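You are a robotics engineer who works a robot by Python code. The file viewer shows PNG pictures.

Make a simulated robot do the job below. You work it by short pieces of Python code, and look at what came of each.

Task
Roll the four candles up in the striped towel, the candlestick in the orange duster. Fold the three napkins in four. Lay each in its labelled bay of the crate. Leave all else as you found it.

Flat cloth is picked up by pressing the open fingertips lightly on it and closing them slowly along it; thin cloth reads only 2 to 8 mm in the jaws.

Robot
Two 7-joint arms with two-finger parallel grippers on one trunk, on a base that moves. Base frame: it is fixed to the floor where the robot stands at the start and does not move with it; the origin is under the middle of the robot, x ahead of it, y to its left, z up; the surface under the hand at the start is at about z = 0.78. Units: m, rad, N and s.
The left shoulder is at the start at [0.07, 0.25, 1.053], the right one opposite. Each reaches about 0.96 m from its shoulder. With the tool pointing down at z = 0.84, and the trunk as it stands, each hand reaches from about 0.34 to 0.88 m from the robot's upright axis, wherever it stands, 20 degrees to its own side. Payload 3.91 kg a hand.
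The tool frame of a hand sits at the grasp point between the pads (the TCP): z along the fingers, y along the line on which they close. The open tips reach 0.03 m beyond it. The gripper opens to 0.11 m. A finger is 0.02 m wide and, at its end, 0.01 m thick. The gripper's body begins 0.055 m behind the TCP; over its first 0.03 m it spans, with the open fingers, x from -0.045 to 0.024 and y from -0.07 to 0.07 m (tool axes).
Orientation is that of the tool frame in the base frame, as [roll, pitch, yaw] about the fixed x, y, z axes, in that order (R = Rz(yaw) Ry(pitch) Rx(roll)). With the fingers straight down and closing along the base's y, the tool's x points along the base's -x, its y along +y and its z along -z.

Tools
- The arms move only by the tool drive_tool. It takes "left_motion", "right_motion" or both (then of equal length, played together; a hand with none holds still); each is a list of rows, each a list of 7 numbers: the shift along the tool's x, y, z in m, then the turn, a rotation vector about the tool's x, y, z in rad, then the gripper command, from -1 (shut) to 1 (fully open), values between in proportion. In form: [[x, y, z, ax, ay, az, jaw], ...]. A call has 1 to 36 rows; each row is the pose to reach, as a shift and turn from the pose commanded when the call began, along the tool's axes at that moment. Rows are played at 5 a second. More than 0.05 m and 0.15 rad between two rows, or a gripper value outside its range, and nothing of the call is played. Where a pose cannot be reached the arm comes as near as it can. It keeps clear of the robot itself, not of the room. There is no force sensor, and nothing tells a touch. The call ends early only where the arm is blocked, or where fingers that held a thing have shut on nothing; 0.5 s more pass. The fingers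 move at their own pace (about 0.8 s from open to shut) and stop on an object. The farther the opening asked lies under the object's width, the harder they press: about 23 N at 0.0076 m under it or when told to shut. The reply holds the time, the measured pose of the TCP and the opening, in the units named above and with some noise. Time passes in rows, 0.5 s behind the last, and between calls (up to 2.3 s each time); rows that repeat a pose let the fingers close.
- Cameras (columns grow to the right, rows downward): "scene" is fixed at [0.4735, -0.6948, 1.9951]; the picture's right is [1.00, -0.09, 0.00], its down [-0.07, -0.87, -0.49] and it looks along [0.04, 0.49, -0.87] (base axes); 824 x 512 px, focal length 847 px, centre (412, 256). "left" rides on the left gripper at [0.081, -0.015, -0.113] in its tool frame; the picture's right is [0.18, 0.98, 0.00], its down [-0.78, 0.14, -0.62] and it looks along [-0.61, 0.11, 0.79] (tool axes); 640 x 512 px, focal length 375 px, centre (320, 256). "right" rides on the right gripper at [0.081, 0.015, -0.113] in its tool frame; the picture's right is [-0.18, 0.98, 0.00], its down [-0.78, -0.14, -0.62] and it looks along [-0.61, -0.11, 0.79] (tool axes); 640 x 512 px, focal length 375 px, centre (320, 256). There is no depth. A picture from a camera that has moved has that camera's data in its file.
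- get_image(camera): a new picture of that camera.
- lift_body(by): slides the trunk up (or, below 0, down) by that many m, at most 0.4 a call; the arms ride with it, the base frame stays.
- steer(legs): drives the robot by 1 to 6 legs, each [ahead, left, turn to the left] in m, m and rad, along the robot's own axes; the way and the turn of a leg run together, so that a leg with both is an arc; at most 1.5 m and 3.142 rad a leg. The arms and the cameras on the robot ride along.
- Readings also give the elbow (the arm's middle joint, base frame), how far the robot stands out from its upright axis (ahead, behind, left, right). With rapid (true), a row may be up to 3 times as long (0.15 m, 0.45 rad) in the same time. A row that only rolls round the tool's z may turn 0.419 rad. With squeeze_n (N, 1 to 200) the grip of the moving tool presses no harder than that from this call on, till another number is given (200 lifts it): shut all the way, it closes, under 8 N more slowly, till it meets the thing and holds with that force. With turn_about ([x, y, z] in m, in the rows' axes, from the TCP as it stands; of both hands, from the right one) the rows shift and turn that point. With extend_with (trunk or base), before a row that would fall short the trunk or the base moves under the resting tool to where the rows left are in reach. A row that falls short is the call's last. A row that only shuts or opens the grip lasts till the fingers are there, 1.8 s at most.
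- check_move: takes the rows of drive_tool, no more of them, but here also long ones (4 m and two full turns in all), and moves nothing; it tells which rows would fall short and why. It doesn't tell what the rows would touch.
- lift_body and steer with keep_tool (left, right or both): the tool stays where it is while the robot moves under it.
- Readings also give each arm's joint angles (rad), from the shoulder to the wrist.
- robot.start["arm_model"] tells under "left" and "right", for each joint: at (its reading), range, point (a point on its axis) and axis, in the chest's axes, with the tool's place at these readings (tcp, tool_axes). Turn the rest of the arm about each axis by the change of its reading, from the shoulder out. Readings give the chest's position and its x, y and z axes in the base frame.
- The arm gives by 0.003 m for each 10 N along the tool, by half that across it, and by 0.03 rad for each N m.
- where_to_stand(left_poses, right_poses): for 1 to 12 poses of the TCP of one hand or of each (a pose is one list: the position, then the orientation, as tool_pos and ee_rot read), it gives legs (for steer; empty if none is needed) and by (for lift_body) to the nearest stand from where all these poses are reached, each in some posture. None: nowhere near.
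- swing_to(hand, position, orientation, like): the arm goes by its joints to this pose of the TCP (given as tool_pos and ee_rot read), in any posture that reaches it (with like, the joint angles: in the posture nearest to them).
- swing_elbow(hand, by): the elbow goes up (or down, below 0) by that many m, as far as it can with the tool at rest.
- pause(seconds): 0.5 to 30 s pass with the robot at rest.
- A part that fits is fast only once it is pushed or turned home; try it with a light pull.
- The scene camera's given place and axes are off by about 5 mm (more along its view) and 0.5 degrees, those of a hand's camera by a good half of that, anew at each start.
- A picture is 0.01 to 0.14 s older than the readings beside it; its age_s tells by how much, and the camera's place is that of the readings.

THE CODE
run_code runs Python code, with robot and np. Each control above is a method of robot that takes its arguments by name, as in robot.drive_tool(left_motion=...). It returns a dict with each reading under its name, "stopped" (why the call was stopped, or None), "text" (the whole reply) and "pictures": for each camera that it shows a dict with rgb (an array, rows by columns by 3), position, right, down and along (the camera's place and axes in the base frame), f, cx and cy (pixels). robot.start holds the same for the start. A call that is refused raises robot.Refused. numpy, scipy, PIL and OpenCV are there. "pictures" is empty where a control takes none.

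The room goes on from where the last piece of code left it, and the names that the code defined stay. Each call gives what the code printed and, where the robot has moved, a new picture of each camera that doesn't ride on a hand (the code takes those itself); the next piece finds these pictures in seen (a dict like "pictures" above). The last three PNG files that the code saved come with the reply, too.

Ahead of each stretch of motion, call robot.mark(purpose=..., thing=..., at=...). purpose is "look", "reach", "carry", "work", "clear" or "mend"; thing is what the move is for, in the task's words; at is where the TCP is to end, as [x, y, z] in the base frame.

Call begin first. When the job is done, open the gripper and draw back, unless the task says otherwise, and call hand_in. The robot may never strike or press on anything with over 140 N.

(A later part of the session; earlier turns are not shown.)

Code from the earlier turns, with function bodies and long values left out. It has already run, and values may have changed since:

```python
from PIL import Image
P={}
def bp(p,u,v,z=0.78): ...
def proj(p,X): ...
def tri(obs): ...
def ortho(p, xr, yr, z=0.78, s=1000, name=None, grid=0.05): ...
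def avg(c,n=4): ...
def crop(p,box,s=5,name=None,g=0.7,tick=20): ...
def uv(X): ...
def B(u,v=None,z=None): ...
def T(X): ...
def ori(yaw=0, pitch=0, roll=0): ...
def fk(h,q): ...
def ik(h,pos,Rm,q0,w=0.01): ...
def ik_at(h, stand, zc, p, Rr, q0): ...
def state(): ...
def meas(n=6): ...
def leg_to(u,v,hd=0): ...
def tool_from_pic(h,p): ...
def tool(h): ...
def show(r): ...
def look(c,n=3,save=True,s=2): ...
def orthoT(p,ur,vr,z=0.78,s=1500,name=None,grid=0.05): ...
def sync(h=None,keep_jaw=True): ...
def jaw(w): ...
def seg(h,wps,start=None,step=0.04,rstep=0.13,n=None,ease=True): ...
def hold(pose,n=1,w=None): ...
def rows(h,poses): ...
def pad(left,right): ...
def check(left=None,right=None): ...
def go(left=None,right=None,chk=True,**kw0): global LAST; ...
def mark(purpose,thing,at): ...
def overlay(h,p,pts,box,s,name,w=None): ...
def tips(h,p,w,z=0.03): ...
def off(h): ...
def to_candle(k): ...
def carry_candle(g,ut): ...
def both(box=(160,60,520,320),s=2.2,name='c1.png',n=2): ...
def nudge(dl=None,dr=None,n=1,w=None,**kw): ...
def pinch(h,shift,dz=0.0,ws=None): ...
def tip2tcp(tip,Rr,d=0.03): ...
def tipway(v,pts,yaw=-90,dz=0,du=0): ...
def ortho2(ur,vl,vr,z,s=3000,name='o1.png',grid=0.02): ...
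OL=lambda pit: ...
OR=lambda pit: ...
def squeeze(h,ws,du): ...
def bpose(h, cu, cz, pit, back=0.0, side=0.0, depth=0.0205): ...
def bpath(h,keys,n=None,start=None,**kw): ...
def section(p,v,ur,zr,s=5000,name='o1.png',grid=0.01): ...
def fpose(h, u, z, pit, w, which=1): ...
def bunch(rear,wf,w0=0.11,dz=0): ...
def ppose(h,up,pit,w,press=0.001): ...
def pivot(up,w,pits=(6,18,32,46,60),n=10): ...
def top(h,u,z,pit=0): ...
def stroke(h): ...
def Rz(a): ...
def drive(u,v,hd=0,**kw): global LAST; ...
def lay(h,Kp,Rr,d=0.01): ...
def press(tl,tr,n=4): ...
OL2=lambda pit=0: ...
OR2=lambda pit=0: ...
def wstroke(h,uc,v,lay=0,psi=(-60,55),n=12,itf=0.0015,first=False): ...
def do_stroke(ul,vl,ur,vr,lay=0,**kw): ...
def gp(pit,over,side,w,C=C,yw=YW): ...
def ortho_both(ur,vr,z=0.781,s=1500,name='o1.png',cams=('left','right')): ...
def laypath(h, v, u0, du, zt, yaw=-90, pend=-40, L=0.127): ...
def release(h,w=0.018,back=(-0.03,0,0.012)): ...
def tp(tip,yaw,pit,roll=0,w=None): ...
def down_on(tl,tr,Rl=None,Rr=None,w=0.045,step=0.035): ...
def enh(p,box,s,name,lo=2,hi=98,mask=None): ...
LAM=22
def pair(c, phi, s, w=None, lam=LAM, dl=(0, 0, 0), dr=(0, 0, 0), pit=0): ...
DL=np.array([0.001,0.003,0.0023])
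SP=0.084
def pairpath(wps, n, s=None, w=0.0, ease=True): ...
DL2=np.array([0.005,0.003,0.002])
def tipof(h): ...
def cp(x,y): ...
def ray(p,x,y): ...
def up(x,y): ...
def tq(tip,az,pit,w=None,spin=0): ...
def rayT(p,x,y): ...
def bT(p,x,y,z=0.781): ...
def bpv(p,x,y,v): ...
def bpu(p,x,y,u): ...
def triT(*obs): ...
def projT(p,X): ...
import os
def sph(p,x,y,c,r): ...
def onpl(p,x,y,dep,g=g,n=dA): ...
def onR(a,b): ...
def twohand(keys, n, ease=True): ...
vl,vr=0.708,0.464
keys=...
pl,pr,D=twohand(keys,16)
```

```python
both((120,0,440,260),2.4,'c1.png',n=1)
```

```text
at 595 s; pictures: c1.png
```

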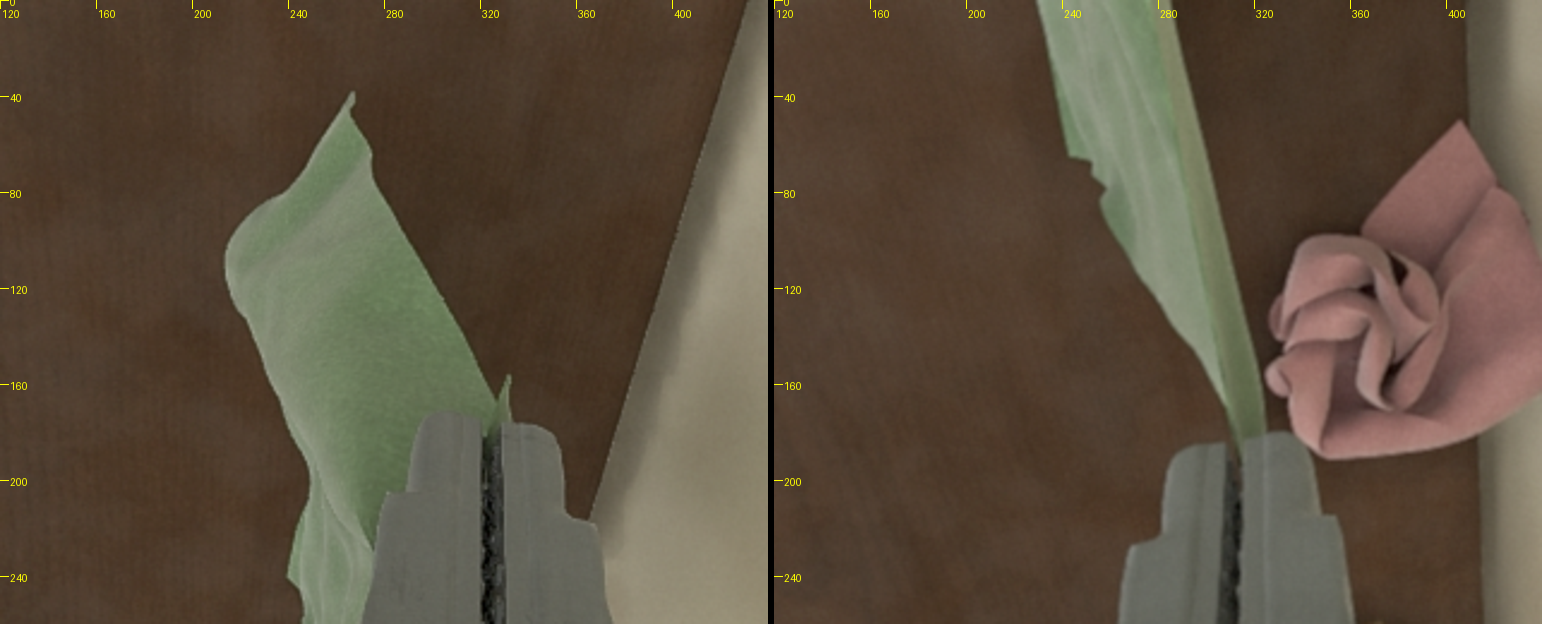

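```python
mark('work','green napkin',[0.49,0.464,0.90])
vl,vr=0.707,0.465
keys=[]
for u,z,pt in [(0.685,1.035,-15),(0.61,0.985,-15),(0.53,0.93,-13),(0.455,0.878,-10),(0.395,0.842,-8)]:
    keys.append(([u+0.005,vl,z+0.002],ori(-90,pt),[u,vr,z],ori(-90,pt)))
pl,pr,D=twohand(keys,16)
go(pl,pr)
both((160,0,640,330),1.65,'c0.png')
P0=dict(P)
keys=[([0.445,vl,0.862],ori(-90,0),[0.44,vr,0.86],ori(-90,0)),
      ([0.50,vl,0.87],ori(-90,6),[0.495,vr,0.868],ori(-90,6))]
pl,pr,D=twohand(keys,5)
go(pl,pr)
both((160,0,560,300),2,'c1.png')
ortho_both((0.42,0.68),(0.42,0.78),0.783,2100);os.remove('_t.png')
```

```text
t 599.2 stopped None
left [0.3939 0.7076 0.8743] yaw,roll,pitch [-90.1  -0.5  -8.2] open 0.0017 q [ 1.8   0.8  -1.8   2.28  1.51 -1.37 -0.22] elb [0.25 1.06 1.12]
right [0.3905 0.4646 0.8724] yaw,roll,pitch [-90.    0.2  -8. ] open 0.0017 q [ 1.71  0.57 -1.7   2.29 -1.65  1.49  0.29] elb [0.44 0.1  1.1 ]
base [-0.0313  0.493 ] 0.136 chest z 1.0563
 err left [-2.   0.   0.5] mm [-0.44 -0.18 -0.2 ]
 err right [-0.9 -0.6 -0.1] mm [0.26 0.06 0.2 ]
t 600.5 stopped None
left [0.5025 0.7071 0.8999] yaw,roll,pitch [-90.2  -0.5   5.9] open 0.0017 q [ 1.79  0.62 -1.76  1.79  1.82 -1.52 -0.57] elb [0.3  1.01 1.12]
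right [0.4986 0.4647 0.8977] yaw,roll,pitch [-89.9   0.2   5.9] open 0.0017 q [ 1.68  0.58 -1.62  1.88 -1.38  1.56 -0.15] elb [0.44 0.1  1.09]
base [-0.0313  0.493 ] 0.136 chest z 1.0552
 err left [-0.6 -0.5  0.2] mm [-0.47 -0.07 -0.14]
 err right [-0.4 -0.6 -0.7] mm [ 0.25 -0.15  0.19]
at 601 s; pictures: scene, c0.png, c1.png, o1.png
```

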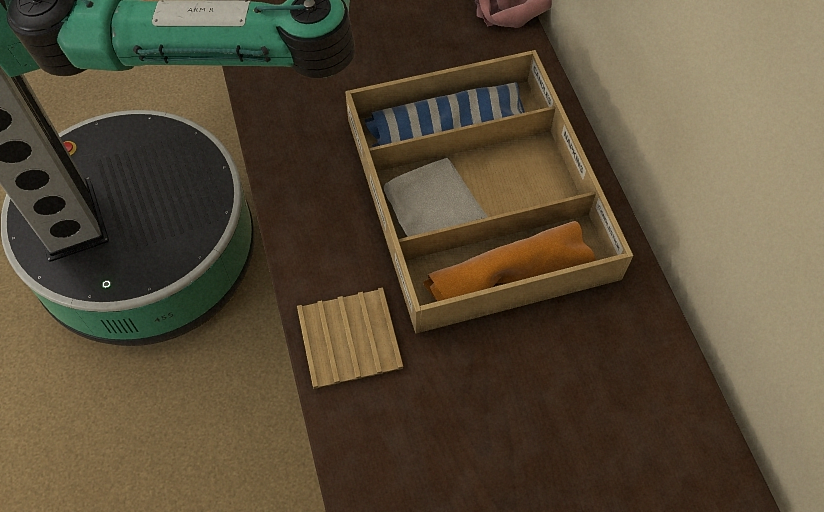

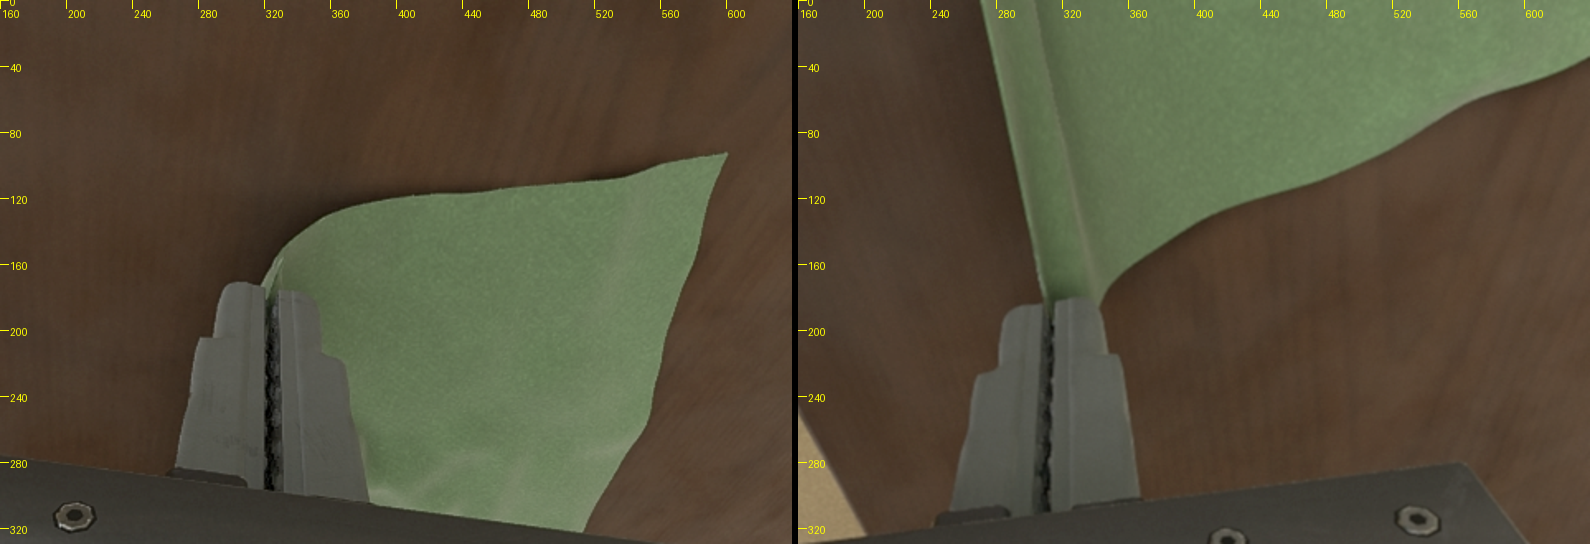

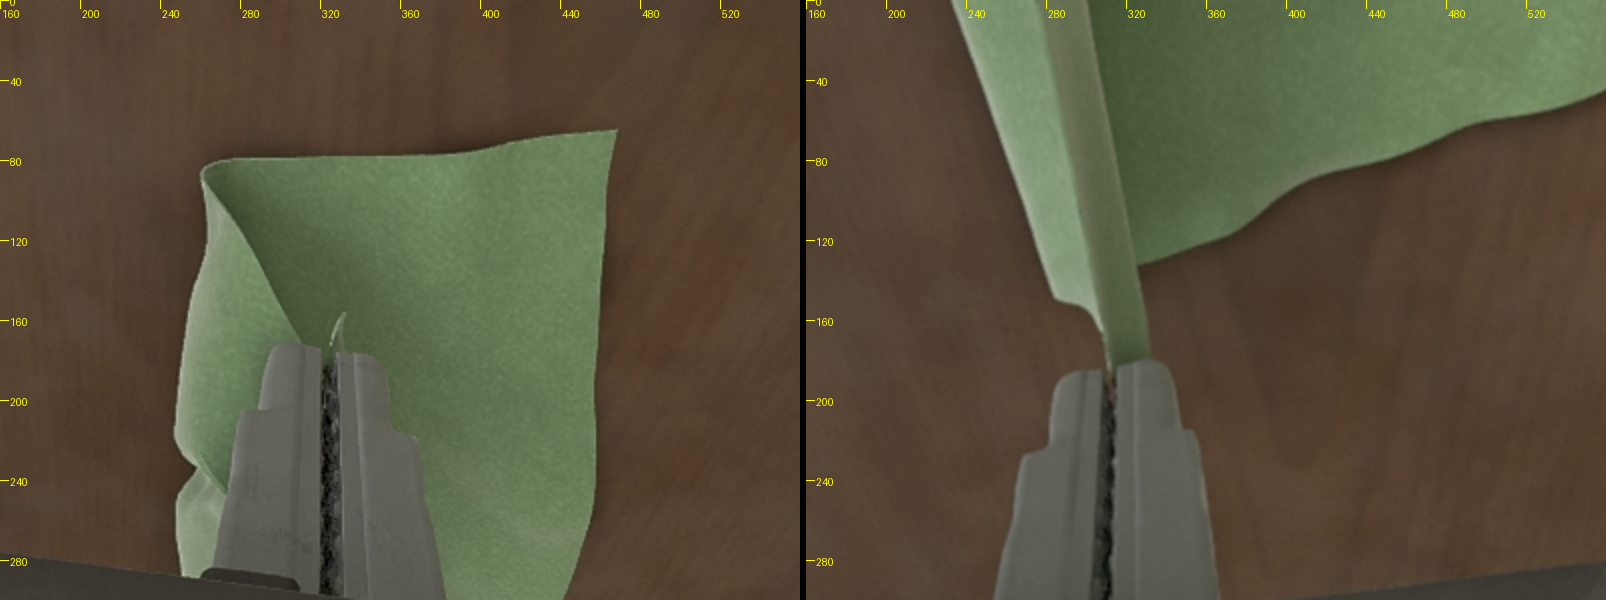

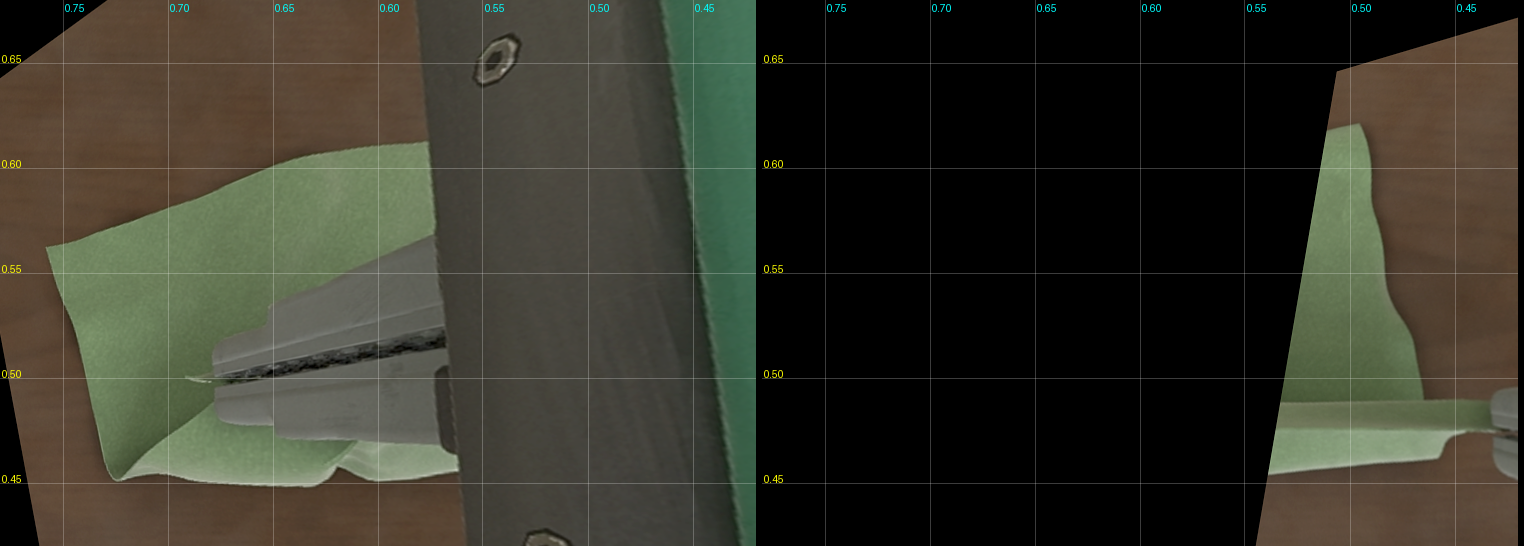

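```python
a=crop(P0['left'],(270,100,430,320),4,g=0.7);b=crop(look('left',6,False),(220,60,380,320),3.4,g=0.7)
I=Image.new('RGB',(a.width+b.width+6,max(a.height,b.height)));I.paste(a,(0,0));I.paste(b,(a.width+6,0));I.save('a.png')
enh(P['left'],(220,50,490,320),3.4,'b.png',mask=lambda r:r[...,1]>r[...,0]+8)
for xy in [(358,129),(400,120),(535,107),(600,93)]: print(bT(P0['left'],*xy,0.783).round(3))
print(bT(P['left'],468,65,0.783).round(3),triT((P0['left'],600,93),(P['left'],468,65)))
```

```text
[0.426 0.72  0.783]
[0.448 0.728 0.783]
[0.526 0.745 0.783]
[0.562 0.758 0.783]
[0.562 0.758 0.783] (array([0.5623, 0.758 , 0.7822]), [0.00013693922698507793, 0.00013693922698490885])
at 601 s; pictures: a.png, b.png
```

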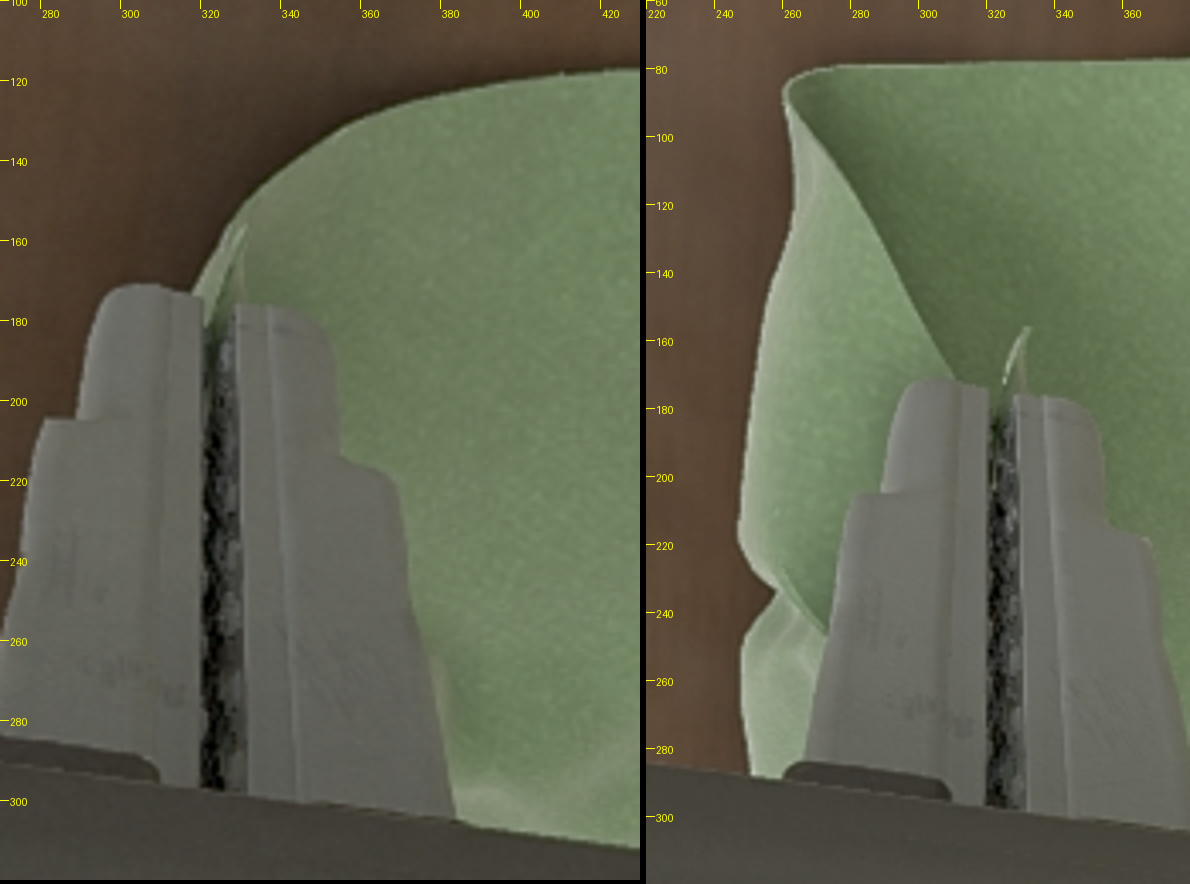

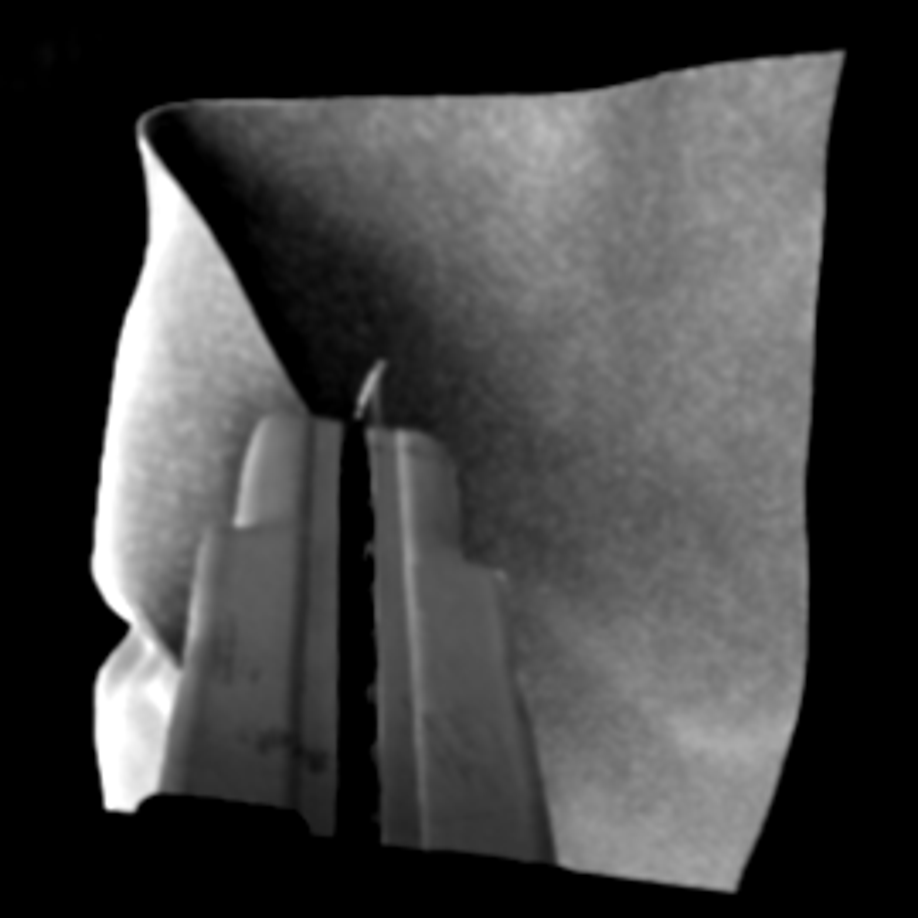

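```python
mark('mend','green napkin',[0.39,0.465,0.825])
keys=[([0.44,vl,0.85],ori(-90,-5),[0.435,vr,0.848],ori(-90,-5)),
      ([0.405,vl,0.818],ori(-90,-14),[0.395,vr,0.816],ori(-90,-14)),
      ([0.39,vl,0.796],ori(-90,-18),[0.375,vr,0.794],ori(-90,-18))]
pl,pr,D=twohand(keys,7)
go(pl,pr)
mark('clear','green napkin',[0.47,0.50,0.93])
pl=release('left',0.022,(-0.018,0,0.012));pr=release('right',0.022,(-0.018,0,0.012))
pl+=seg('left',[([0.375,0.705,0.88],ori(-90,-8),0.045),([0.46,0.70,0.95],ori(-90,0),0.045)],start=pl[-1],n=6)
pr+=seg('right',[([0.36,0.47,0.88],ori(-90,-8),0.045),([0.47,0.49,0.95],ori(-90,0),0.045)],start=pr[-1],n=6)
print(check(pl,pr))
go(pl,pr)
both((60,0,600,320),1.45,'c1.png')
ortho_both((0.32,0.68),(0.40,0.80),0.783,1900);os.remove('_t.png')
```

```text
t 602.7 stopped None
left [0.38   0.708  0.8249] yaw,roll,pitch [-90.   -0.6 -17.8] open 0.0017 q [ 1.72  0.81 -1.9   2.4   1.15 -1.31 -0.05] elb [0.25 1.06 1.09]
right [0.3665 0.4652 0.8224] yaw,roll,pitch [-89.8   0.2 -17.9] open 0.0017 q [ 1.64  0.49 -1.82  2.4  -1.97  1.53  0.51] elb [0.45 0.13 1.08]
base [-0.0313  0.493 ] 0.136 chest z 1.0557
 err left [-0.9  0.   0.2] mm [-0.46  0.22 -0.26]
 err right [-0.  -0.3 -0.6] mm [0.21 0.12 0.3 ]
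every row is in reach
t 605.5 stopped None
left [0.459  0.7014 0.9499] yaw,roll,pitch [-90.1  -0.1  -0.1] open 0.0455 q [ 1.91  0.68 -1.74  1.97  1.82 -1.51 -0.45] elb [0.28 1.03 1.16]
right [0.4711 0.4895 0.9501] yaw,roll,pitch [-89.9  -0.1   0.1] open 0.0447 q [ 1.78  0.52 -1.57  1.95 -1.37  1.6  -0.01] elb [0.44 0.12 1.13]
base [-0.0313  0.493 ] 0.136 chest z 1.0552
 err left [-1.1  0.7 -0.2] mm [-0.03 -0.06 -0.17]
 err right [ 0.4 -0.8 -0.7] mm [-0.06  0.1   0.21]
at 606 s; pictures: scene, c1.png, o1.png
```

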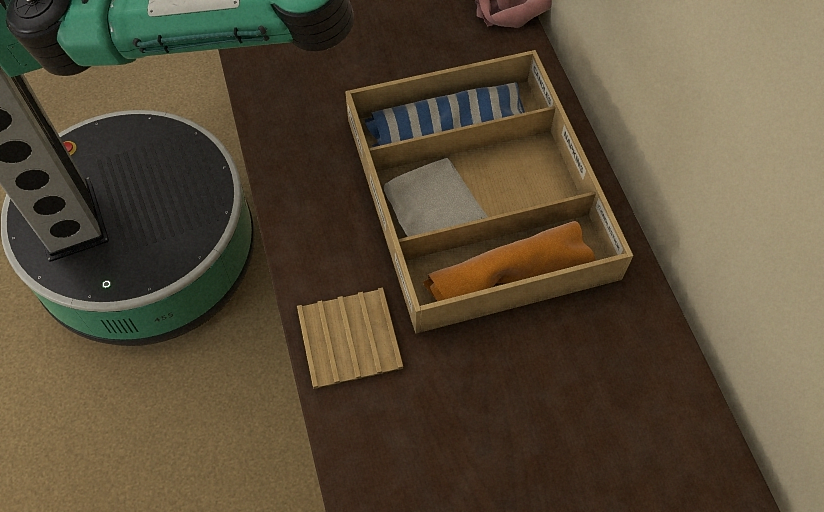

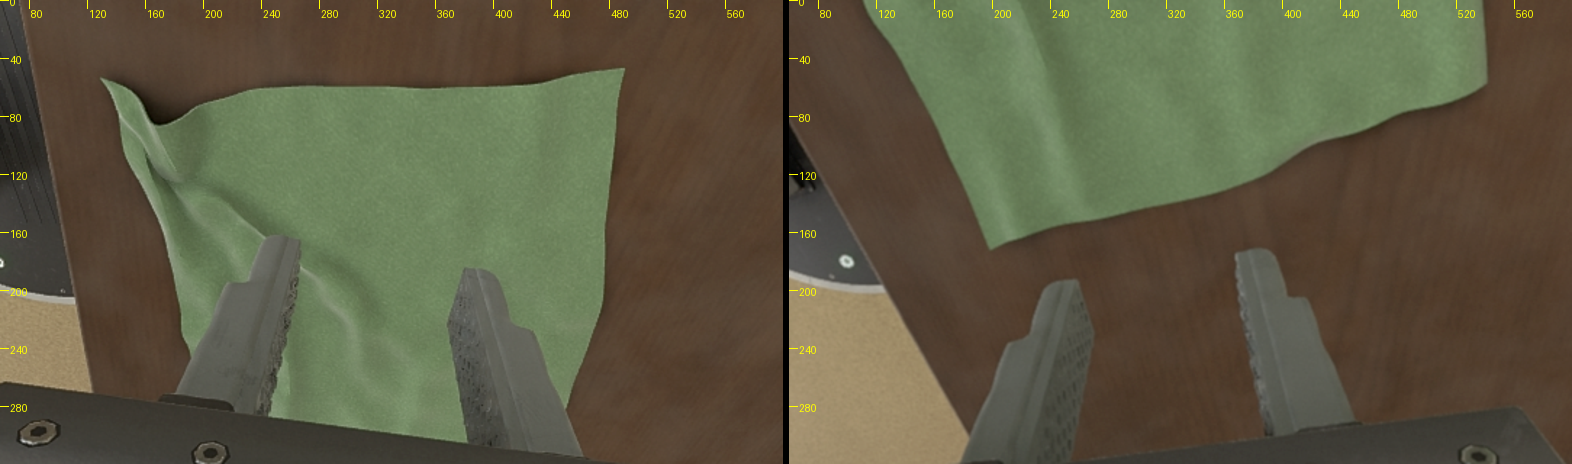

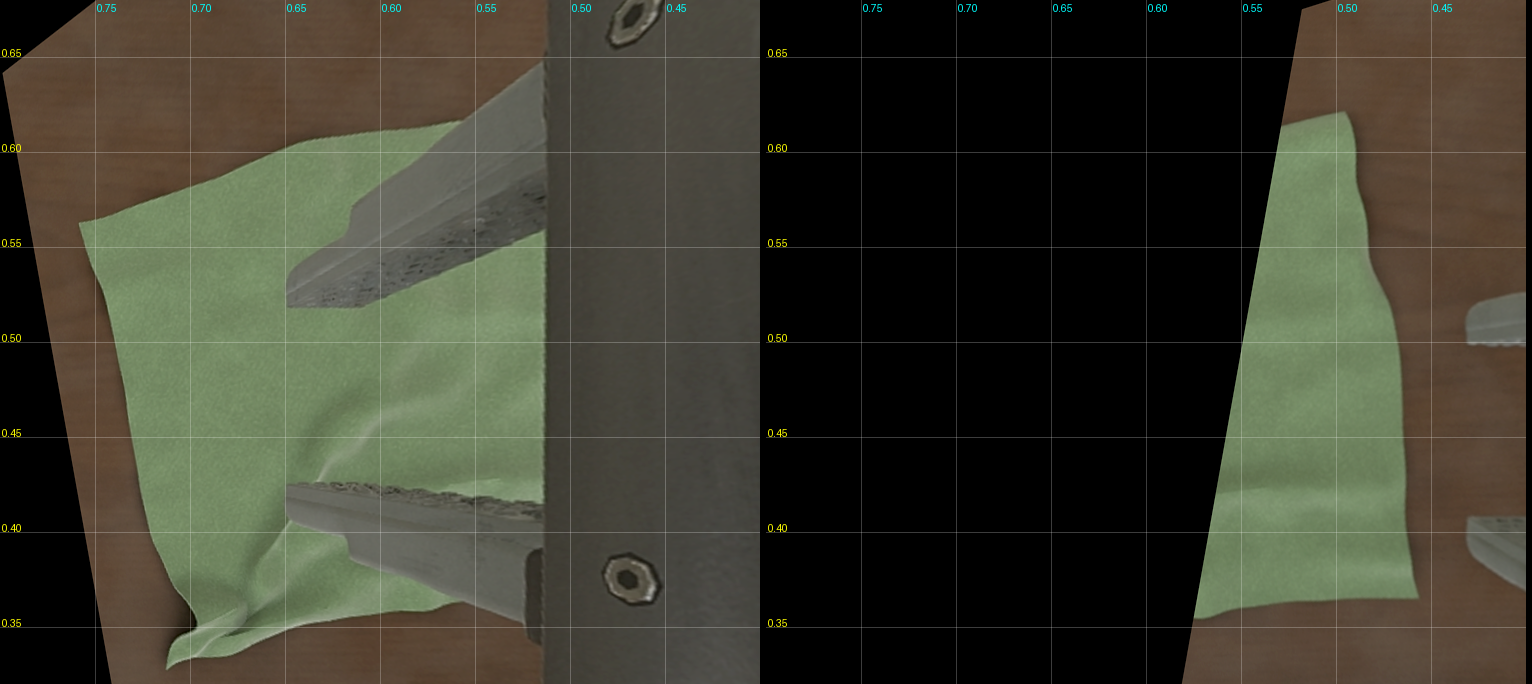

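```python
p=look('left',6,False)
crop(p,(110,35,260,185),6.5,'a.png',g=0.7,tick=10)
```

```text
at 606 s; pictures: a.png
```

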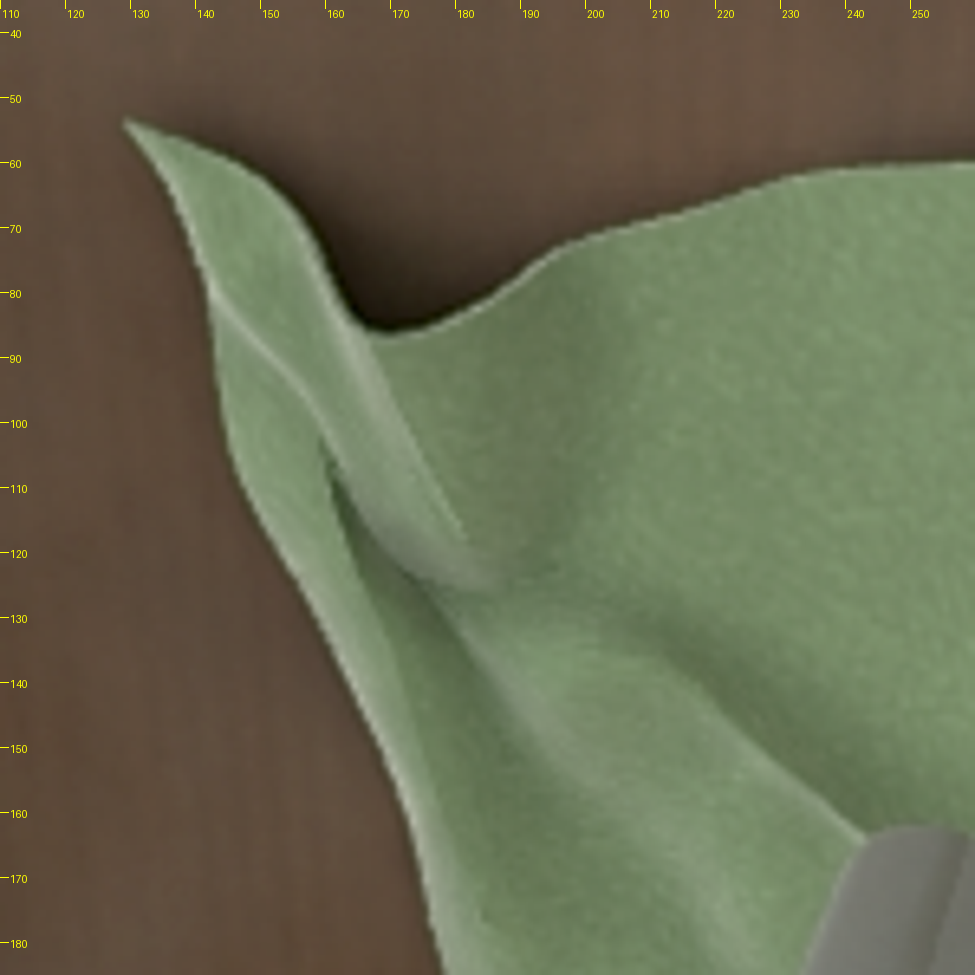

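```python
mark('work','green napkin',[0.488,0.508,0.81])
e=down_on([0.450,0.7017,0.8115],[0.488,0.508,0.810],ori(-78),ori(-78),w=0.045)
print(e)
go(pinch('left',[0,0,0],dz=e[0]-0.0018),pinch('right',[0,0,0],dz=e[1]-0.0018))
both((140,0,500,300),2.2,'c1.png',n=1)
```

```text
t 607.5 stopped None
left [0.4491 0.7024 0.8138] yaw,roll,pitch [-78.1  -0.2  -0.3] open 0.0452 q [ 1.71  0.68 -1.88  2.02  1.57 -1.32 -0.17] elb [0.29 1.03 1.1 ]
right [0.4884 0.5085 0.8126] yaw,roll,pitch [-78.1  -0.1   0. ] open 0.0447 q [ 1.57  0.47 -1.7   1.88 -1.62  1.45 -0.23] elb [0.46 0.14 1.05]
base [-0.0313  0.493 ] 0.136 chest z 1.0549
 err left [-1.   0.1  2. ] mm [-0.2  -0.29 -0.13]
 err right [-0. -0.  2.] mm [ 0.01 -0.03 -0.06]
[np.float64(0.002021573283891187), np.float64(0.001989631126665503)]
t 610.7 stopped None
left [0.449  0.702  0.8137] yaw,roll,pitch [-78.1  -0.2  -0.2] open 0.002 q [ 1.71  0.68 -1.88  2.02  1.57 -1.32 -0.17] elb [0.29 1.03 1.09]
right [0.4884 0.5083 0.8126] yaw,roll,pitch [-78.    0.2  -0.1] open 0.0075 q [ 1.57  0.47 -1.7   1.89 -1.62  1.44 -0.23] elb [0.46 0.14 1.05]
base [-0.0313  0.493 ] 0.136 chest z 1.0546
 err left [-1.  -0.2  1.8] mm [-0.06 -0.23 -0.14]
 err right [-0.1 -0.2  1.7] mm [ 0.27 -0.05  0.08]
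at 611 s; pictures: scene, c1.png
```

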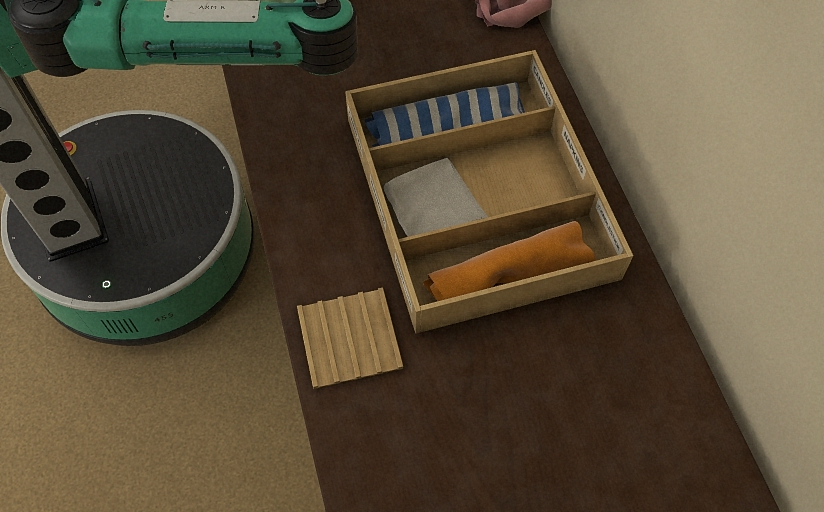

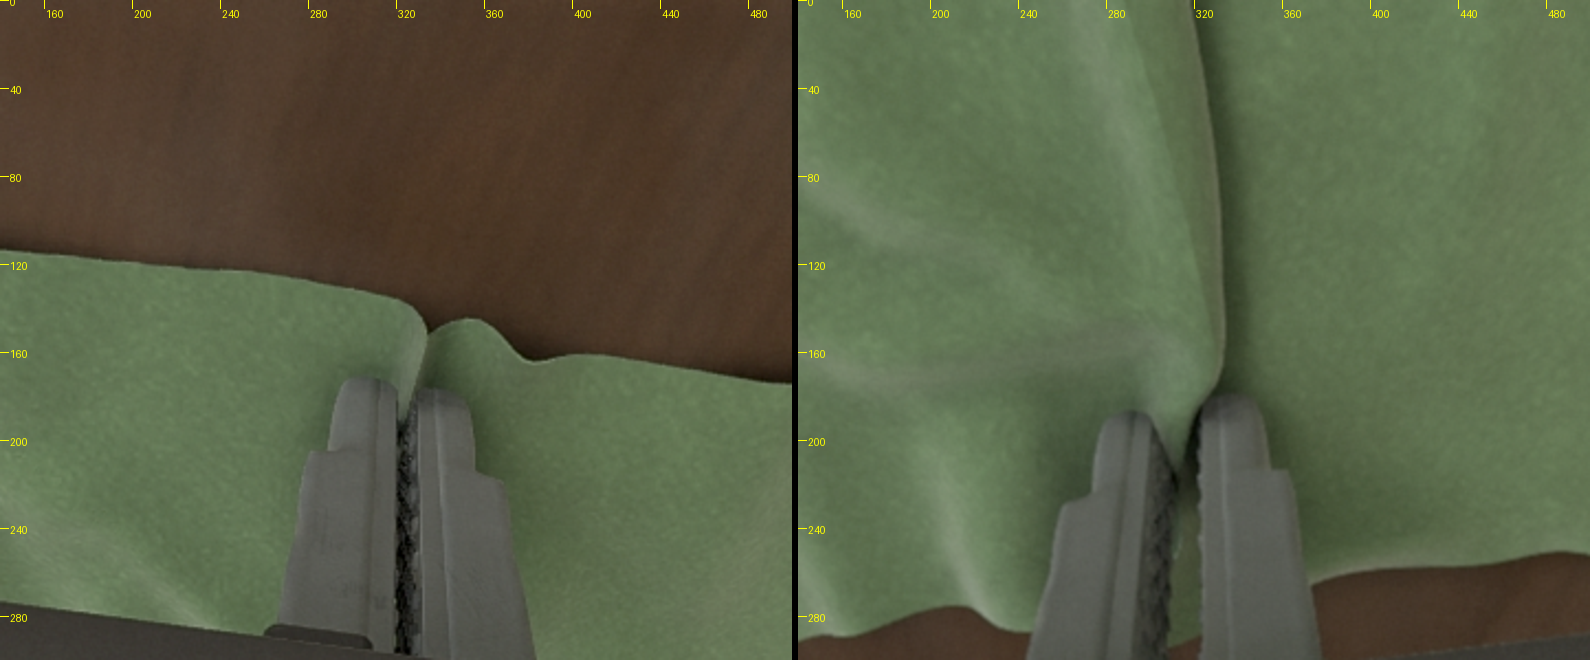

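```python
mark('work','green napkin',[0.59,0.507,0.82])
vl,vr=0.705,0.507
keys=[([0.455,0.703,0.86],ori(-82,2),[0.477,0.5075,0.858],ori(-82,2)),
      ([0.445,0.704,0.925],ori(-87,8),[0.45,0.507,0.923],ori(-87,8)),
      ([0.405,vl,0.945],ori(-90,13),[0.40,vr,0.943],ori(-90,13))]
pl,pr,D=twohand(keys,10)
print(D,check(pl,pr))
go(pl,pr)
both((160,0,480,260),2.4,'c1.png',n=1)
```

```text
[0.197 0.197 0.197 0.197 0.197 0.197 0.197 0.197 0.198 0.198] every row is in reach
t 613.9 stopped None
left [0.4117 0.7062 0.9736] yaw,roll,pitch [-90.   -0.3  13.1] open 0.002 q [ 1.91  0.7  -1.7   1.98  2.05 -1.65 -0.44] elb [0.27 1.03 1.16]
right [0.4073 0.5068 0.9724] yaw,roll,pitch [-90.    0.1  12.8] open 0.002 q [ 1.76  0.48 -1.51  1.97 -1.13  1.63  0.08] elb [0.45 0.14 1.13]
base [-0.0313  0.493 ] 0.136 chest z 1.0566
 err left [-0.7  0.3 -0.6] mm [-0.26  0.13  0.05]
 err right [ 0.  -0.6 -0.2] mm [ 0.15 -0.13  0.1 ]
at 615 s; pictures: scene, c1.png
```

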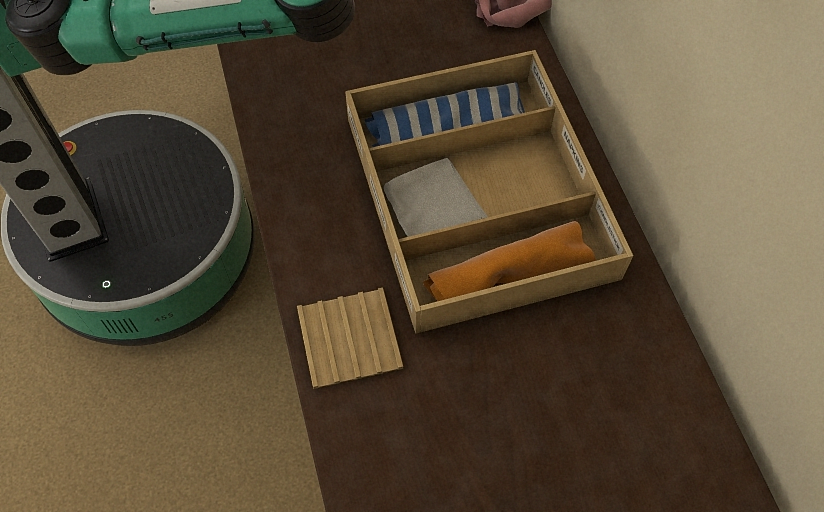

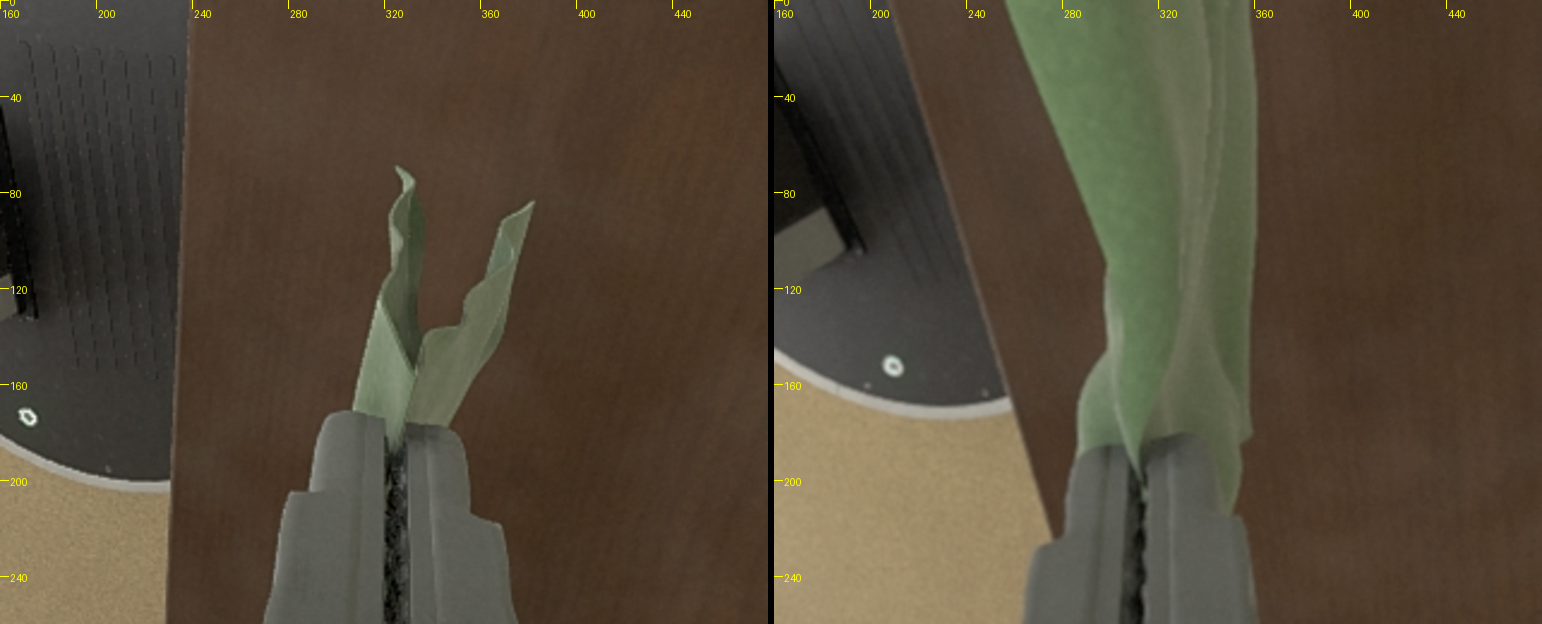

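```python
keys=[([u+0.005,vl,z+0.0022],ori(-90,pt),[u,vr,z],ori(-90,pt)) for u,z,pt in [(0.415,0.908,15),(0.457,0.895,19),(0.505,0.869,24),(0.55,0.827,29),(0.578,0.80,32),(0.592,0.7925,32)]]
pl,pr,D=twohand(keys,13)
pl0,pr0=pl,pr
print(check(pl,pr))
go(pl,pr)
both((100,0,460,300),2.2,'c1.png',n=2)
```

```text
every row is in reach
t 618.5 stopped None
left [0.6122 0.7047 0.8197] yaw,roll,pitch [-90.1  -0.2  31.7] open 0.002 q [ 1.58  0.24 -1.83  0.94  2.03 -1.84 -1.01] elb [0.39 0.88 1.06]
right [0.6083 0.5066 0.8183] yaw,roll,pitch [-89.8  -0.1  32. ] open 0.002 q [ 1.49  0.27 -1.63  1.07 -1.15  1.79 -0.61] elb [0.47 0.22 1.02]
base [-0.0313  0.493 ] 0.136 chest z 1.0551
 err left [-0.8 -1.1 -0.8] mm [-0.15 -0.25  0.1 ]
 err right [-0.3 -0.8  0.4] mm [ 0.15 -0.01  0.24]
at 619 s; pictures: scene, c1.png
```

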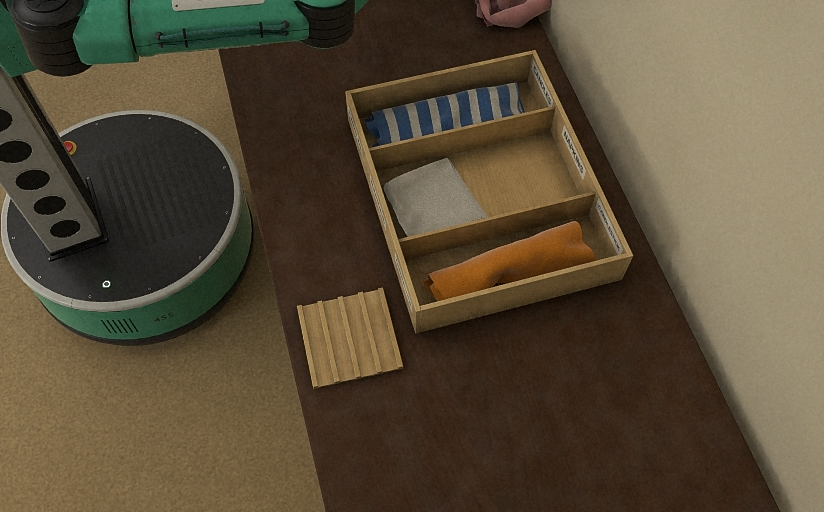

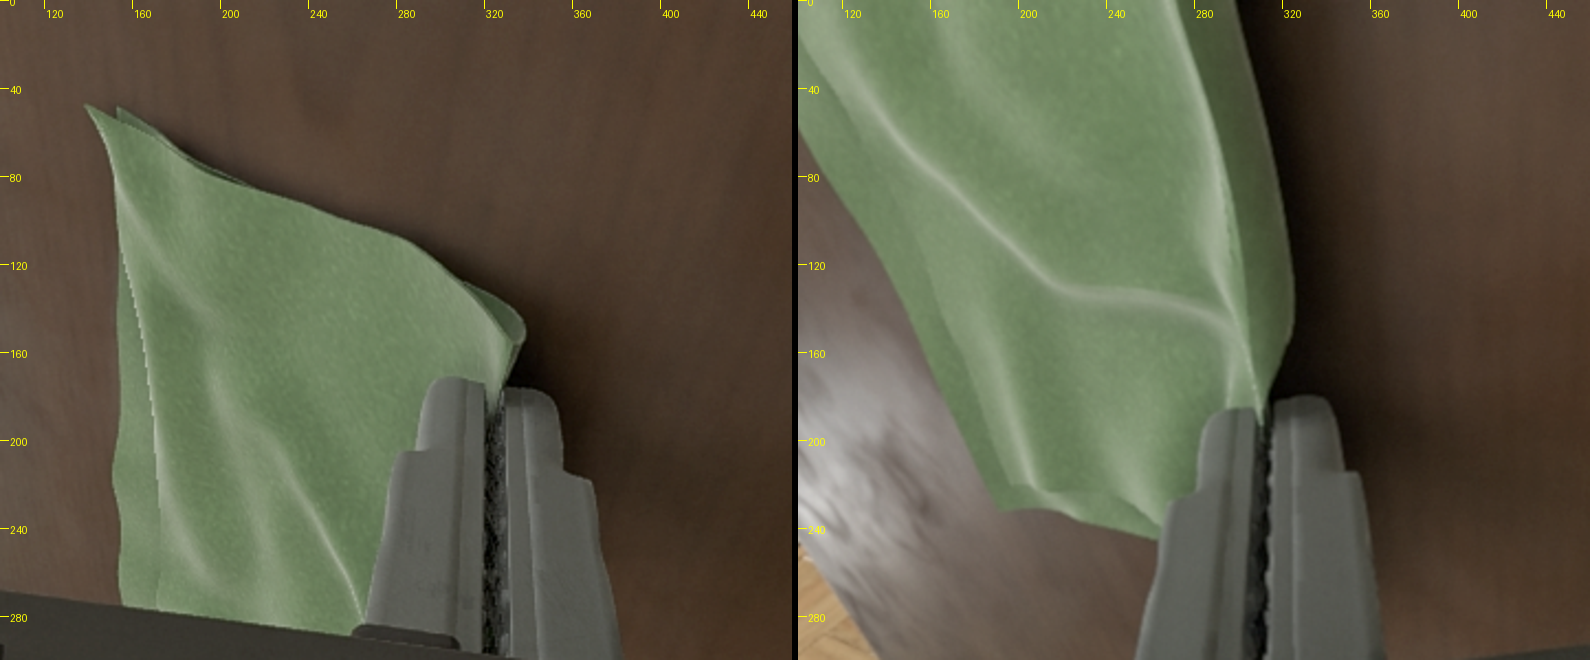

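```python
mark('clear','green napkin',[0.56,0.46,0.93])
pl=release('left',0.018,(0.018,0,0.01));pr=release('right',0.018,(0.022,0,0.01))
pl+=seg('left',[([0.62,0.70,0.875],ori(-85,18),0.03),([0.53,0.69,0.935],ori(-68,0),0.03)],start=pl[-1],n=7)
pr+=seg('right',[([0.625,0.50,0.875],ori(-85,18),0.03),([0.555,0.455,0.935],ori(-68,4),0.03)],start=pr[-1],n=7)
print(check(pl,pr))
go(pl,pr)
both((100,0,560,300),1.7,'c1.png')
ortho_both((0.42,0.66),(0.43,0.79),0.786,2100);os.remove('_t.png')
```

```text
every row is in reach
t 621.2 stopped None
left [0.5294 0.6904 0.9345] yaw,roll,pitch [-68.   -0.3  -0.1] open 0.0299 q [ 1.9   0.56 -1.82  1.74  1.83 -1.45 -0.19] elb [0.31 0.99 1.16]
right [0.5556 0.4545 0.9358] yaw,roll,pitch [-67.8   0.    3.9] open 0.0299 q [ 1.71  0.57 -1.57  1.72 -1.38  1.65 -0.67] elb [0.44 0.1  1.1 ]
base [-0.0313  0.493 ] 0.136 chest z 1.0555
 err left [-0.5 -0.1 -0.8] mm [-0.16 -0.05 -0.04]
 err right [ 0.2 -0.9  0.2] mm [ 0.1  -0.07  0.29]
at 621 s; pictures: scene, c1.png, o1.png
```

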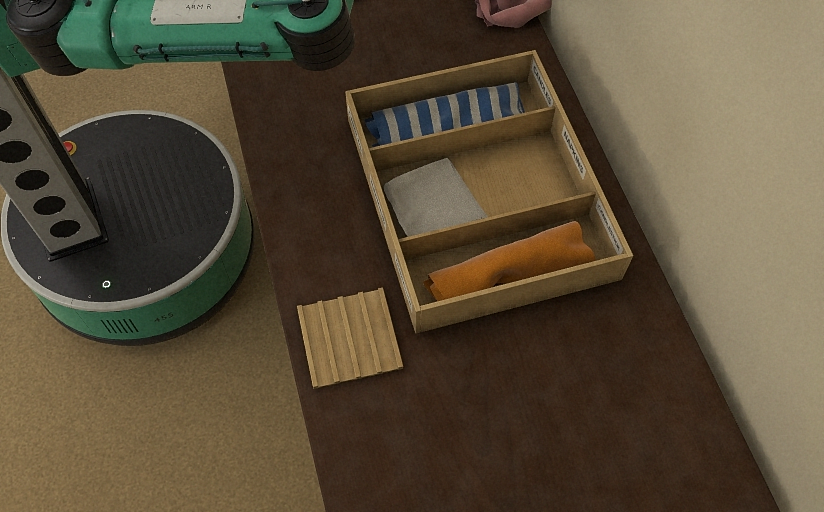

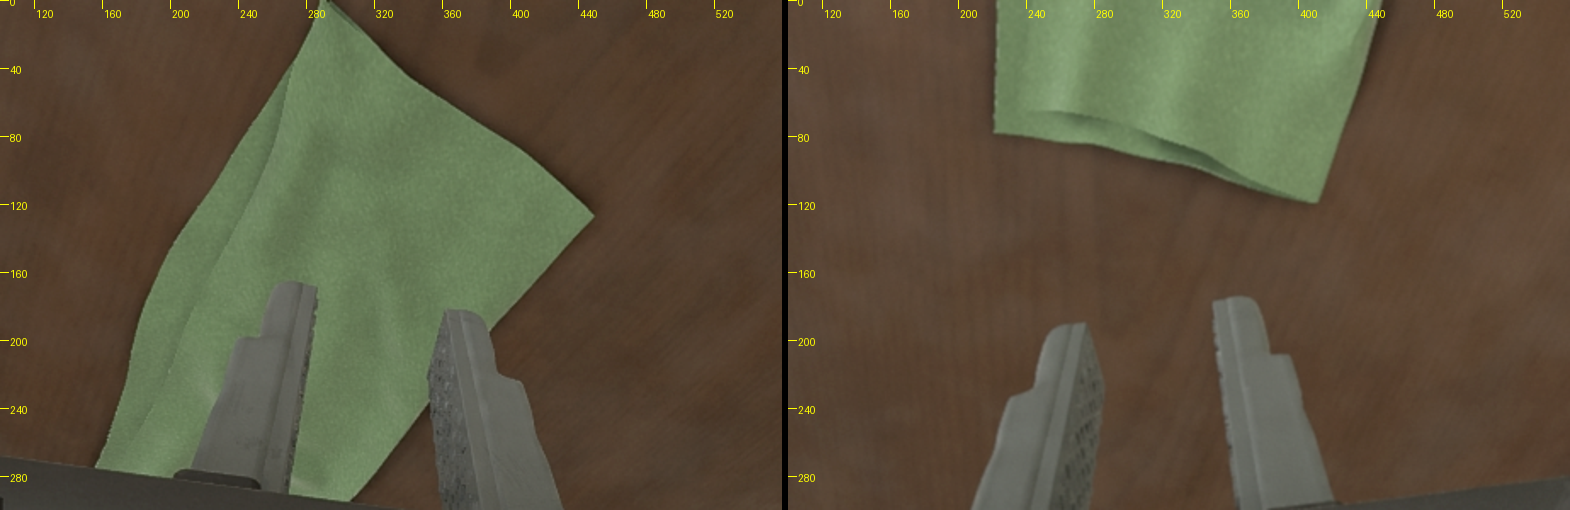

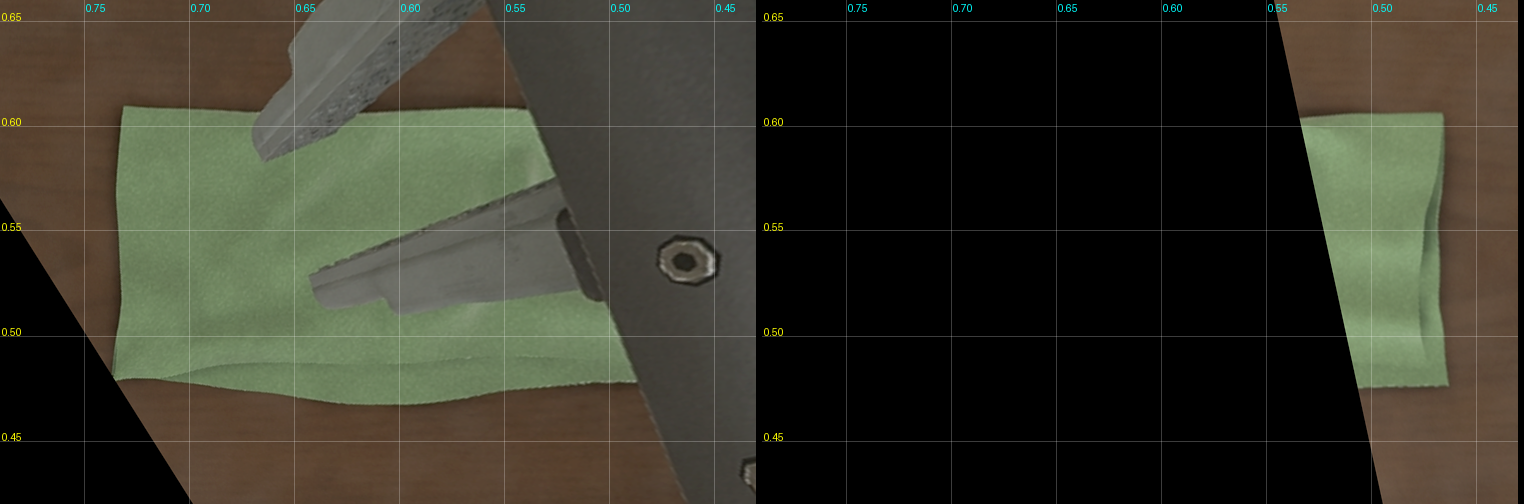

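```python
print(DL,DL2,LAM,SP)
mark('reach','green napkin',[0.60,0.477,0.815])
Rl_=ori(0,-22,1.2);Rr_=ori(0,22,1.2)
tl=np.array([0.5055+DL[0],0.478+DL[1],0.785+DL[2]]);trr=np.array([0.5895,0.477,0.785])
up_=np.array([0,0,0.022])
pl,pr,D=twohand([([0.50,0.58,0.885],ori(-30,-14),[0.59,0.465,0.875],ori(-25,16)),(tl+up_,Rl_,trr+up_,Rr_)],12)
for r in pl+pr: r[2]=0.028
print(D,check(pl,pr))
go(pl,pr)
both((140,40,500,300),2.2,'c1.png')
ortho_both((0.45,0.63),(0.42,0.56),0.786,4000);os.remove('_t.png')
```

```text
[0.001  0.003  0.0023] [0.005 0.003 0.002] 22 0.084
[0.23  0.216 0.203 0.19  0.176 0.162 0.146 0.129 0.113 0.098 0.087 0.083] every row is in reach
t 624.6 stopped None
left [0.495  0.4804 0.838 ] yaw,roll,pitch [ -0.2   0.9 -21.9] open 0.0299 q [ 1.83  0.09 -1.93  1.85  1.33 -1.22  1.69] elb [0.39 0.82 1.15]
right [0.6016 0.4757 0.8348] yaw,roll,pitch [ 0.2  1.1 22. ] open 0.027 q [ 1.48  0.41 -1.52  1.31 -1.32  1.73 -2.08] elb [0.46 0.16 1.02]
base [-0.0313  0.493 ] 0.136 chest z 1.0558
 err left [-0.4  0.   0.8] mm [-0.05  0.08 -0.29]
 err right [ 0.7 -0.8 -0.5] mm [ 0.12 -0.01  0.23]
at 625 s; pictures: scene, c1.png, o1.png
```

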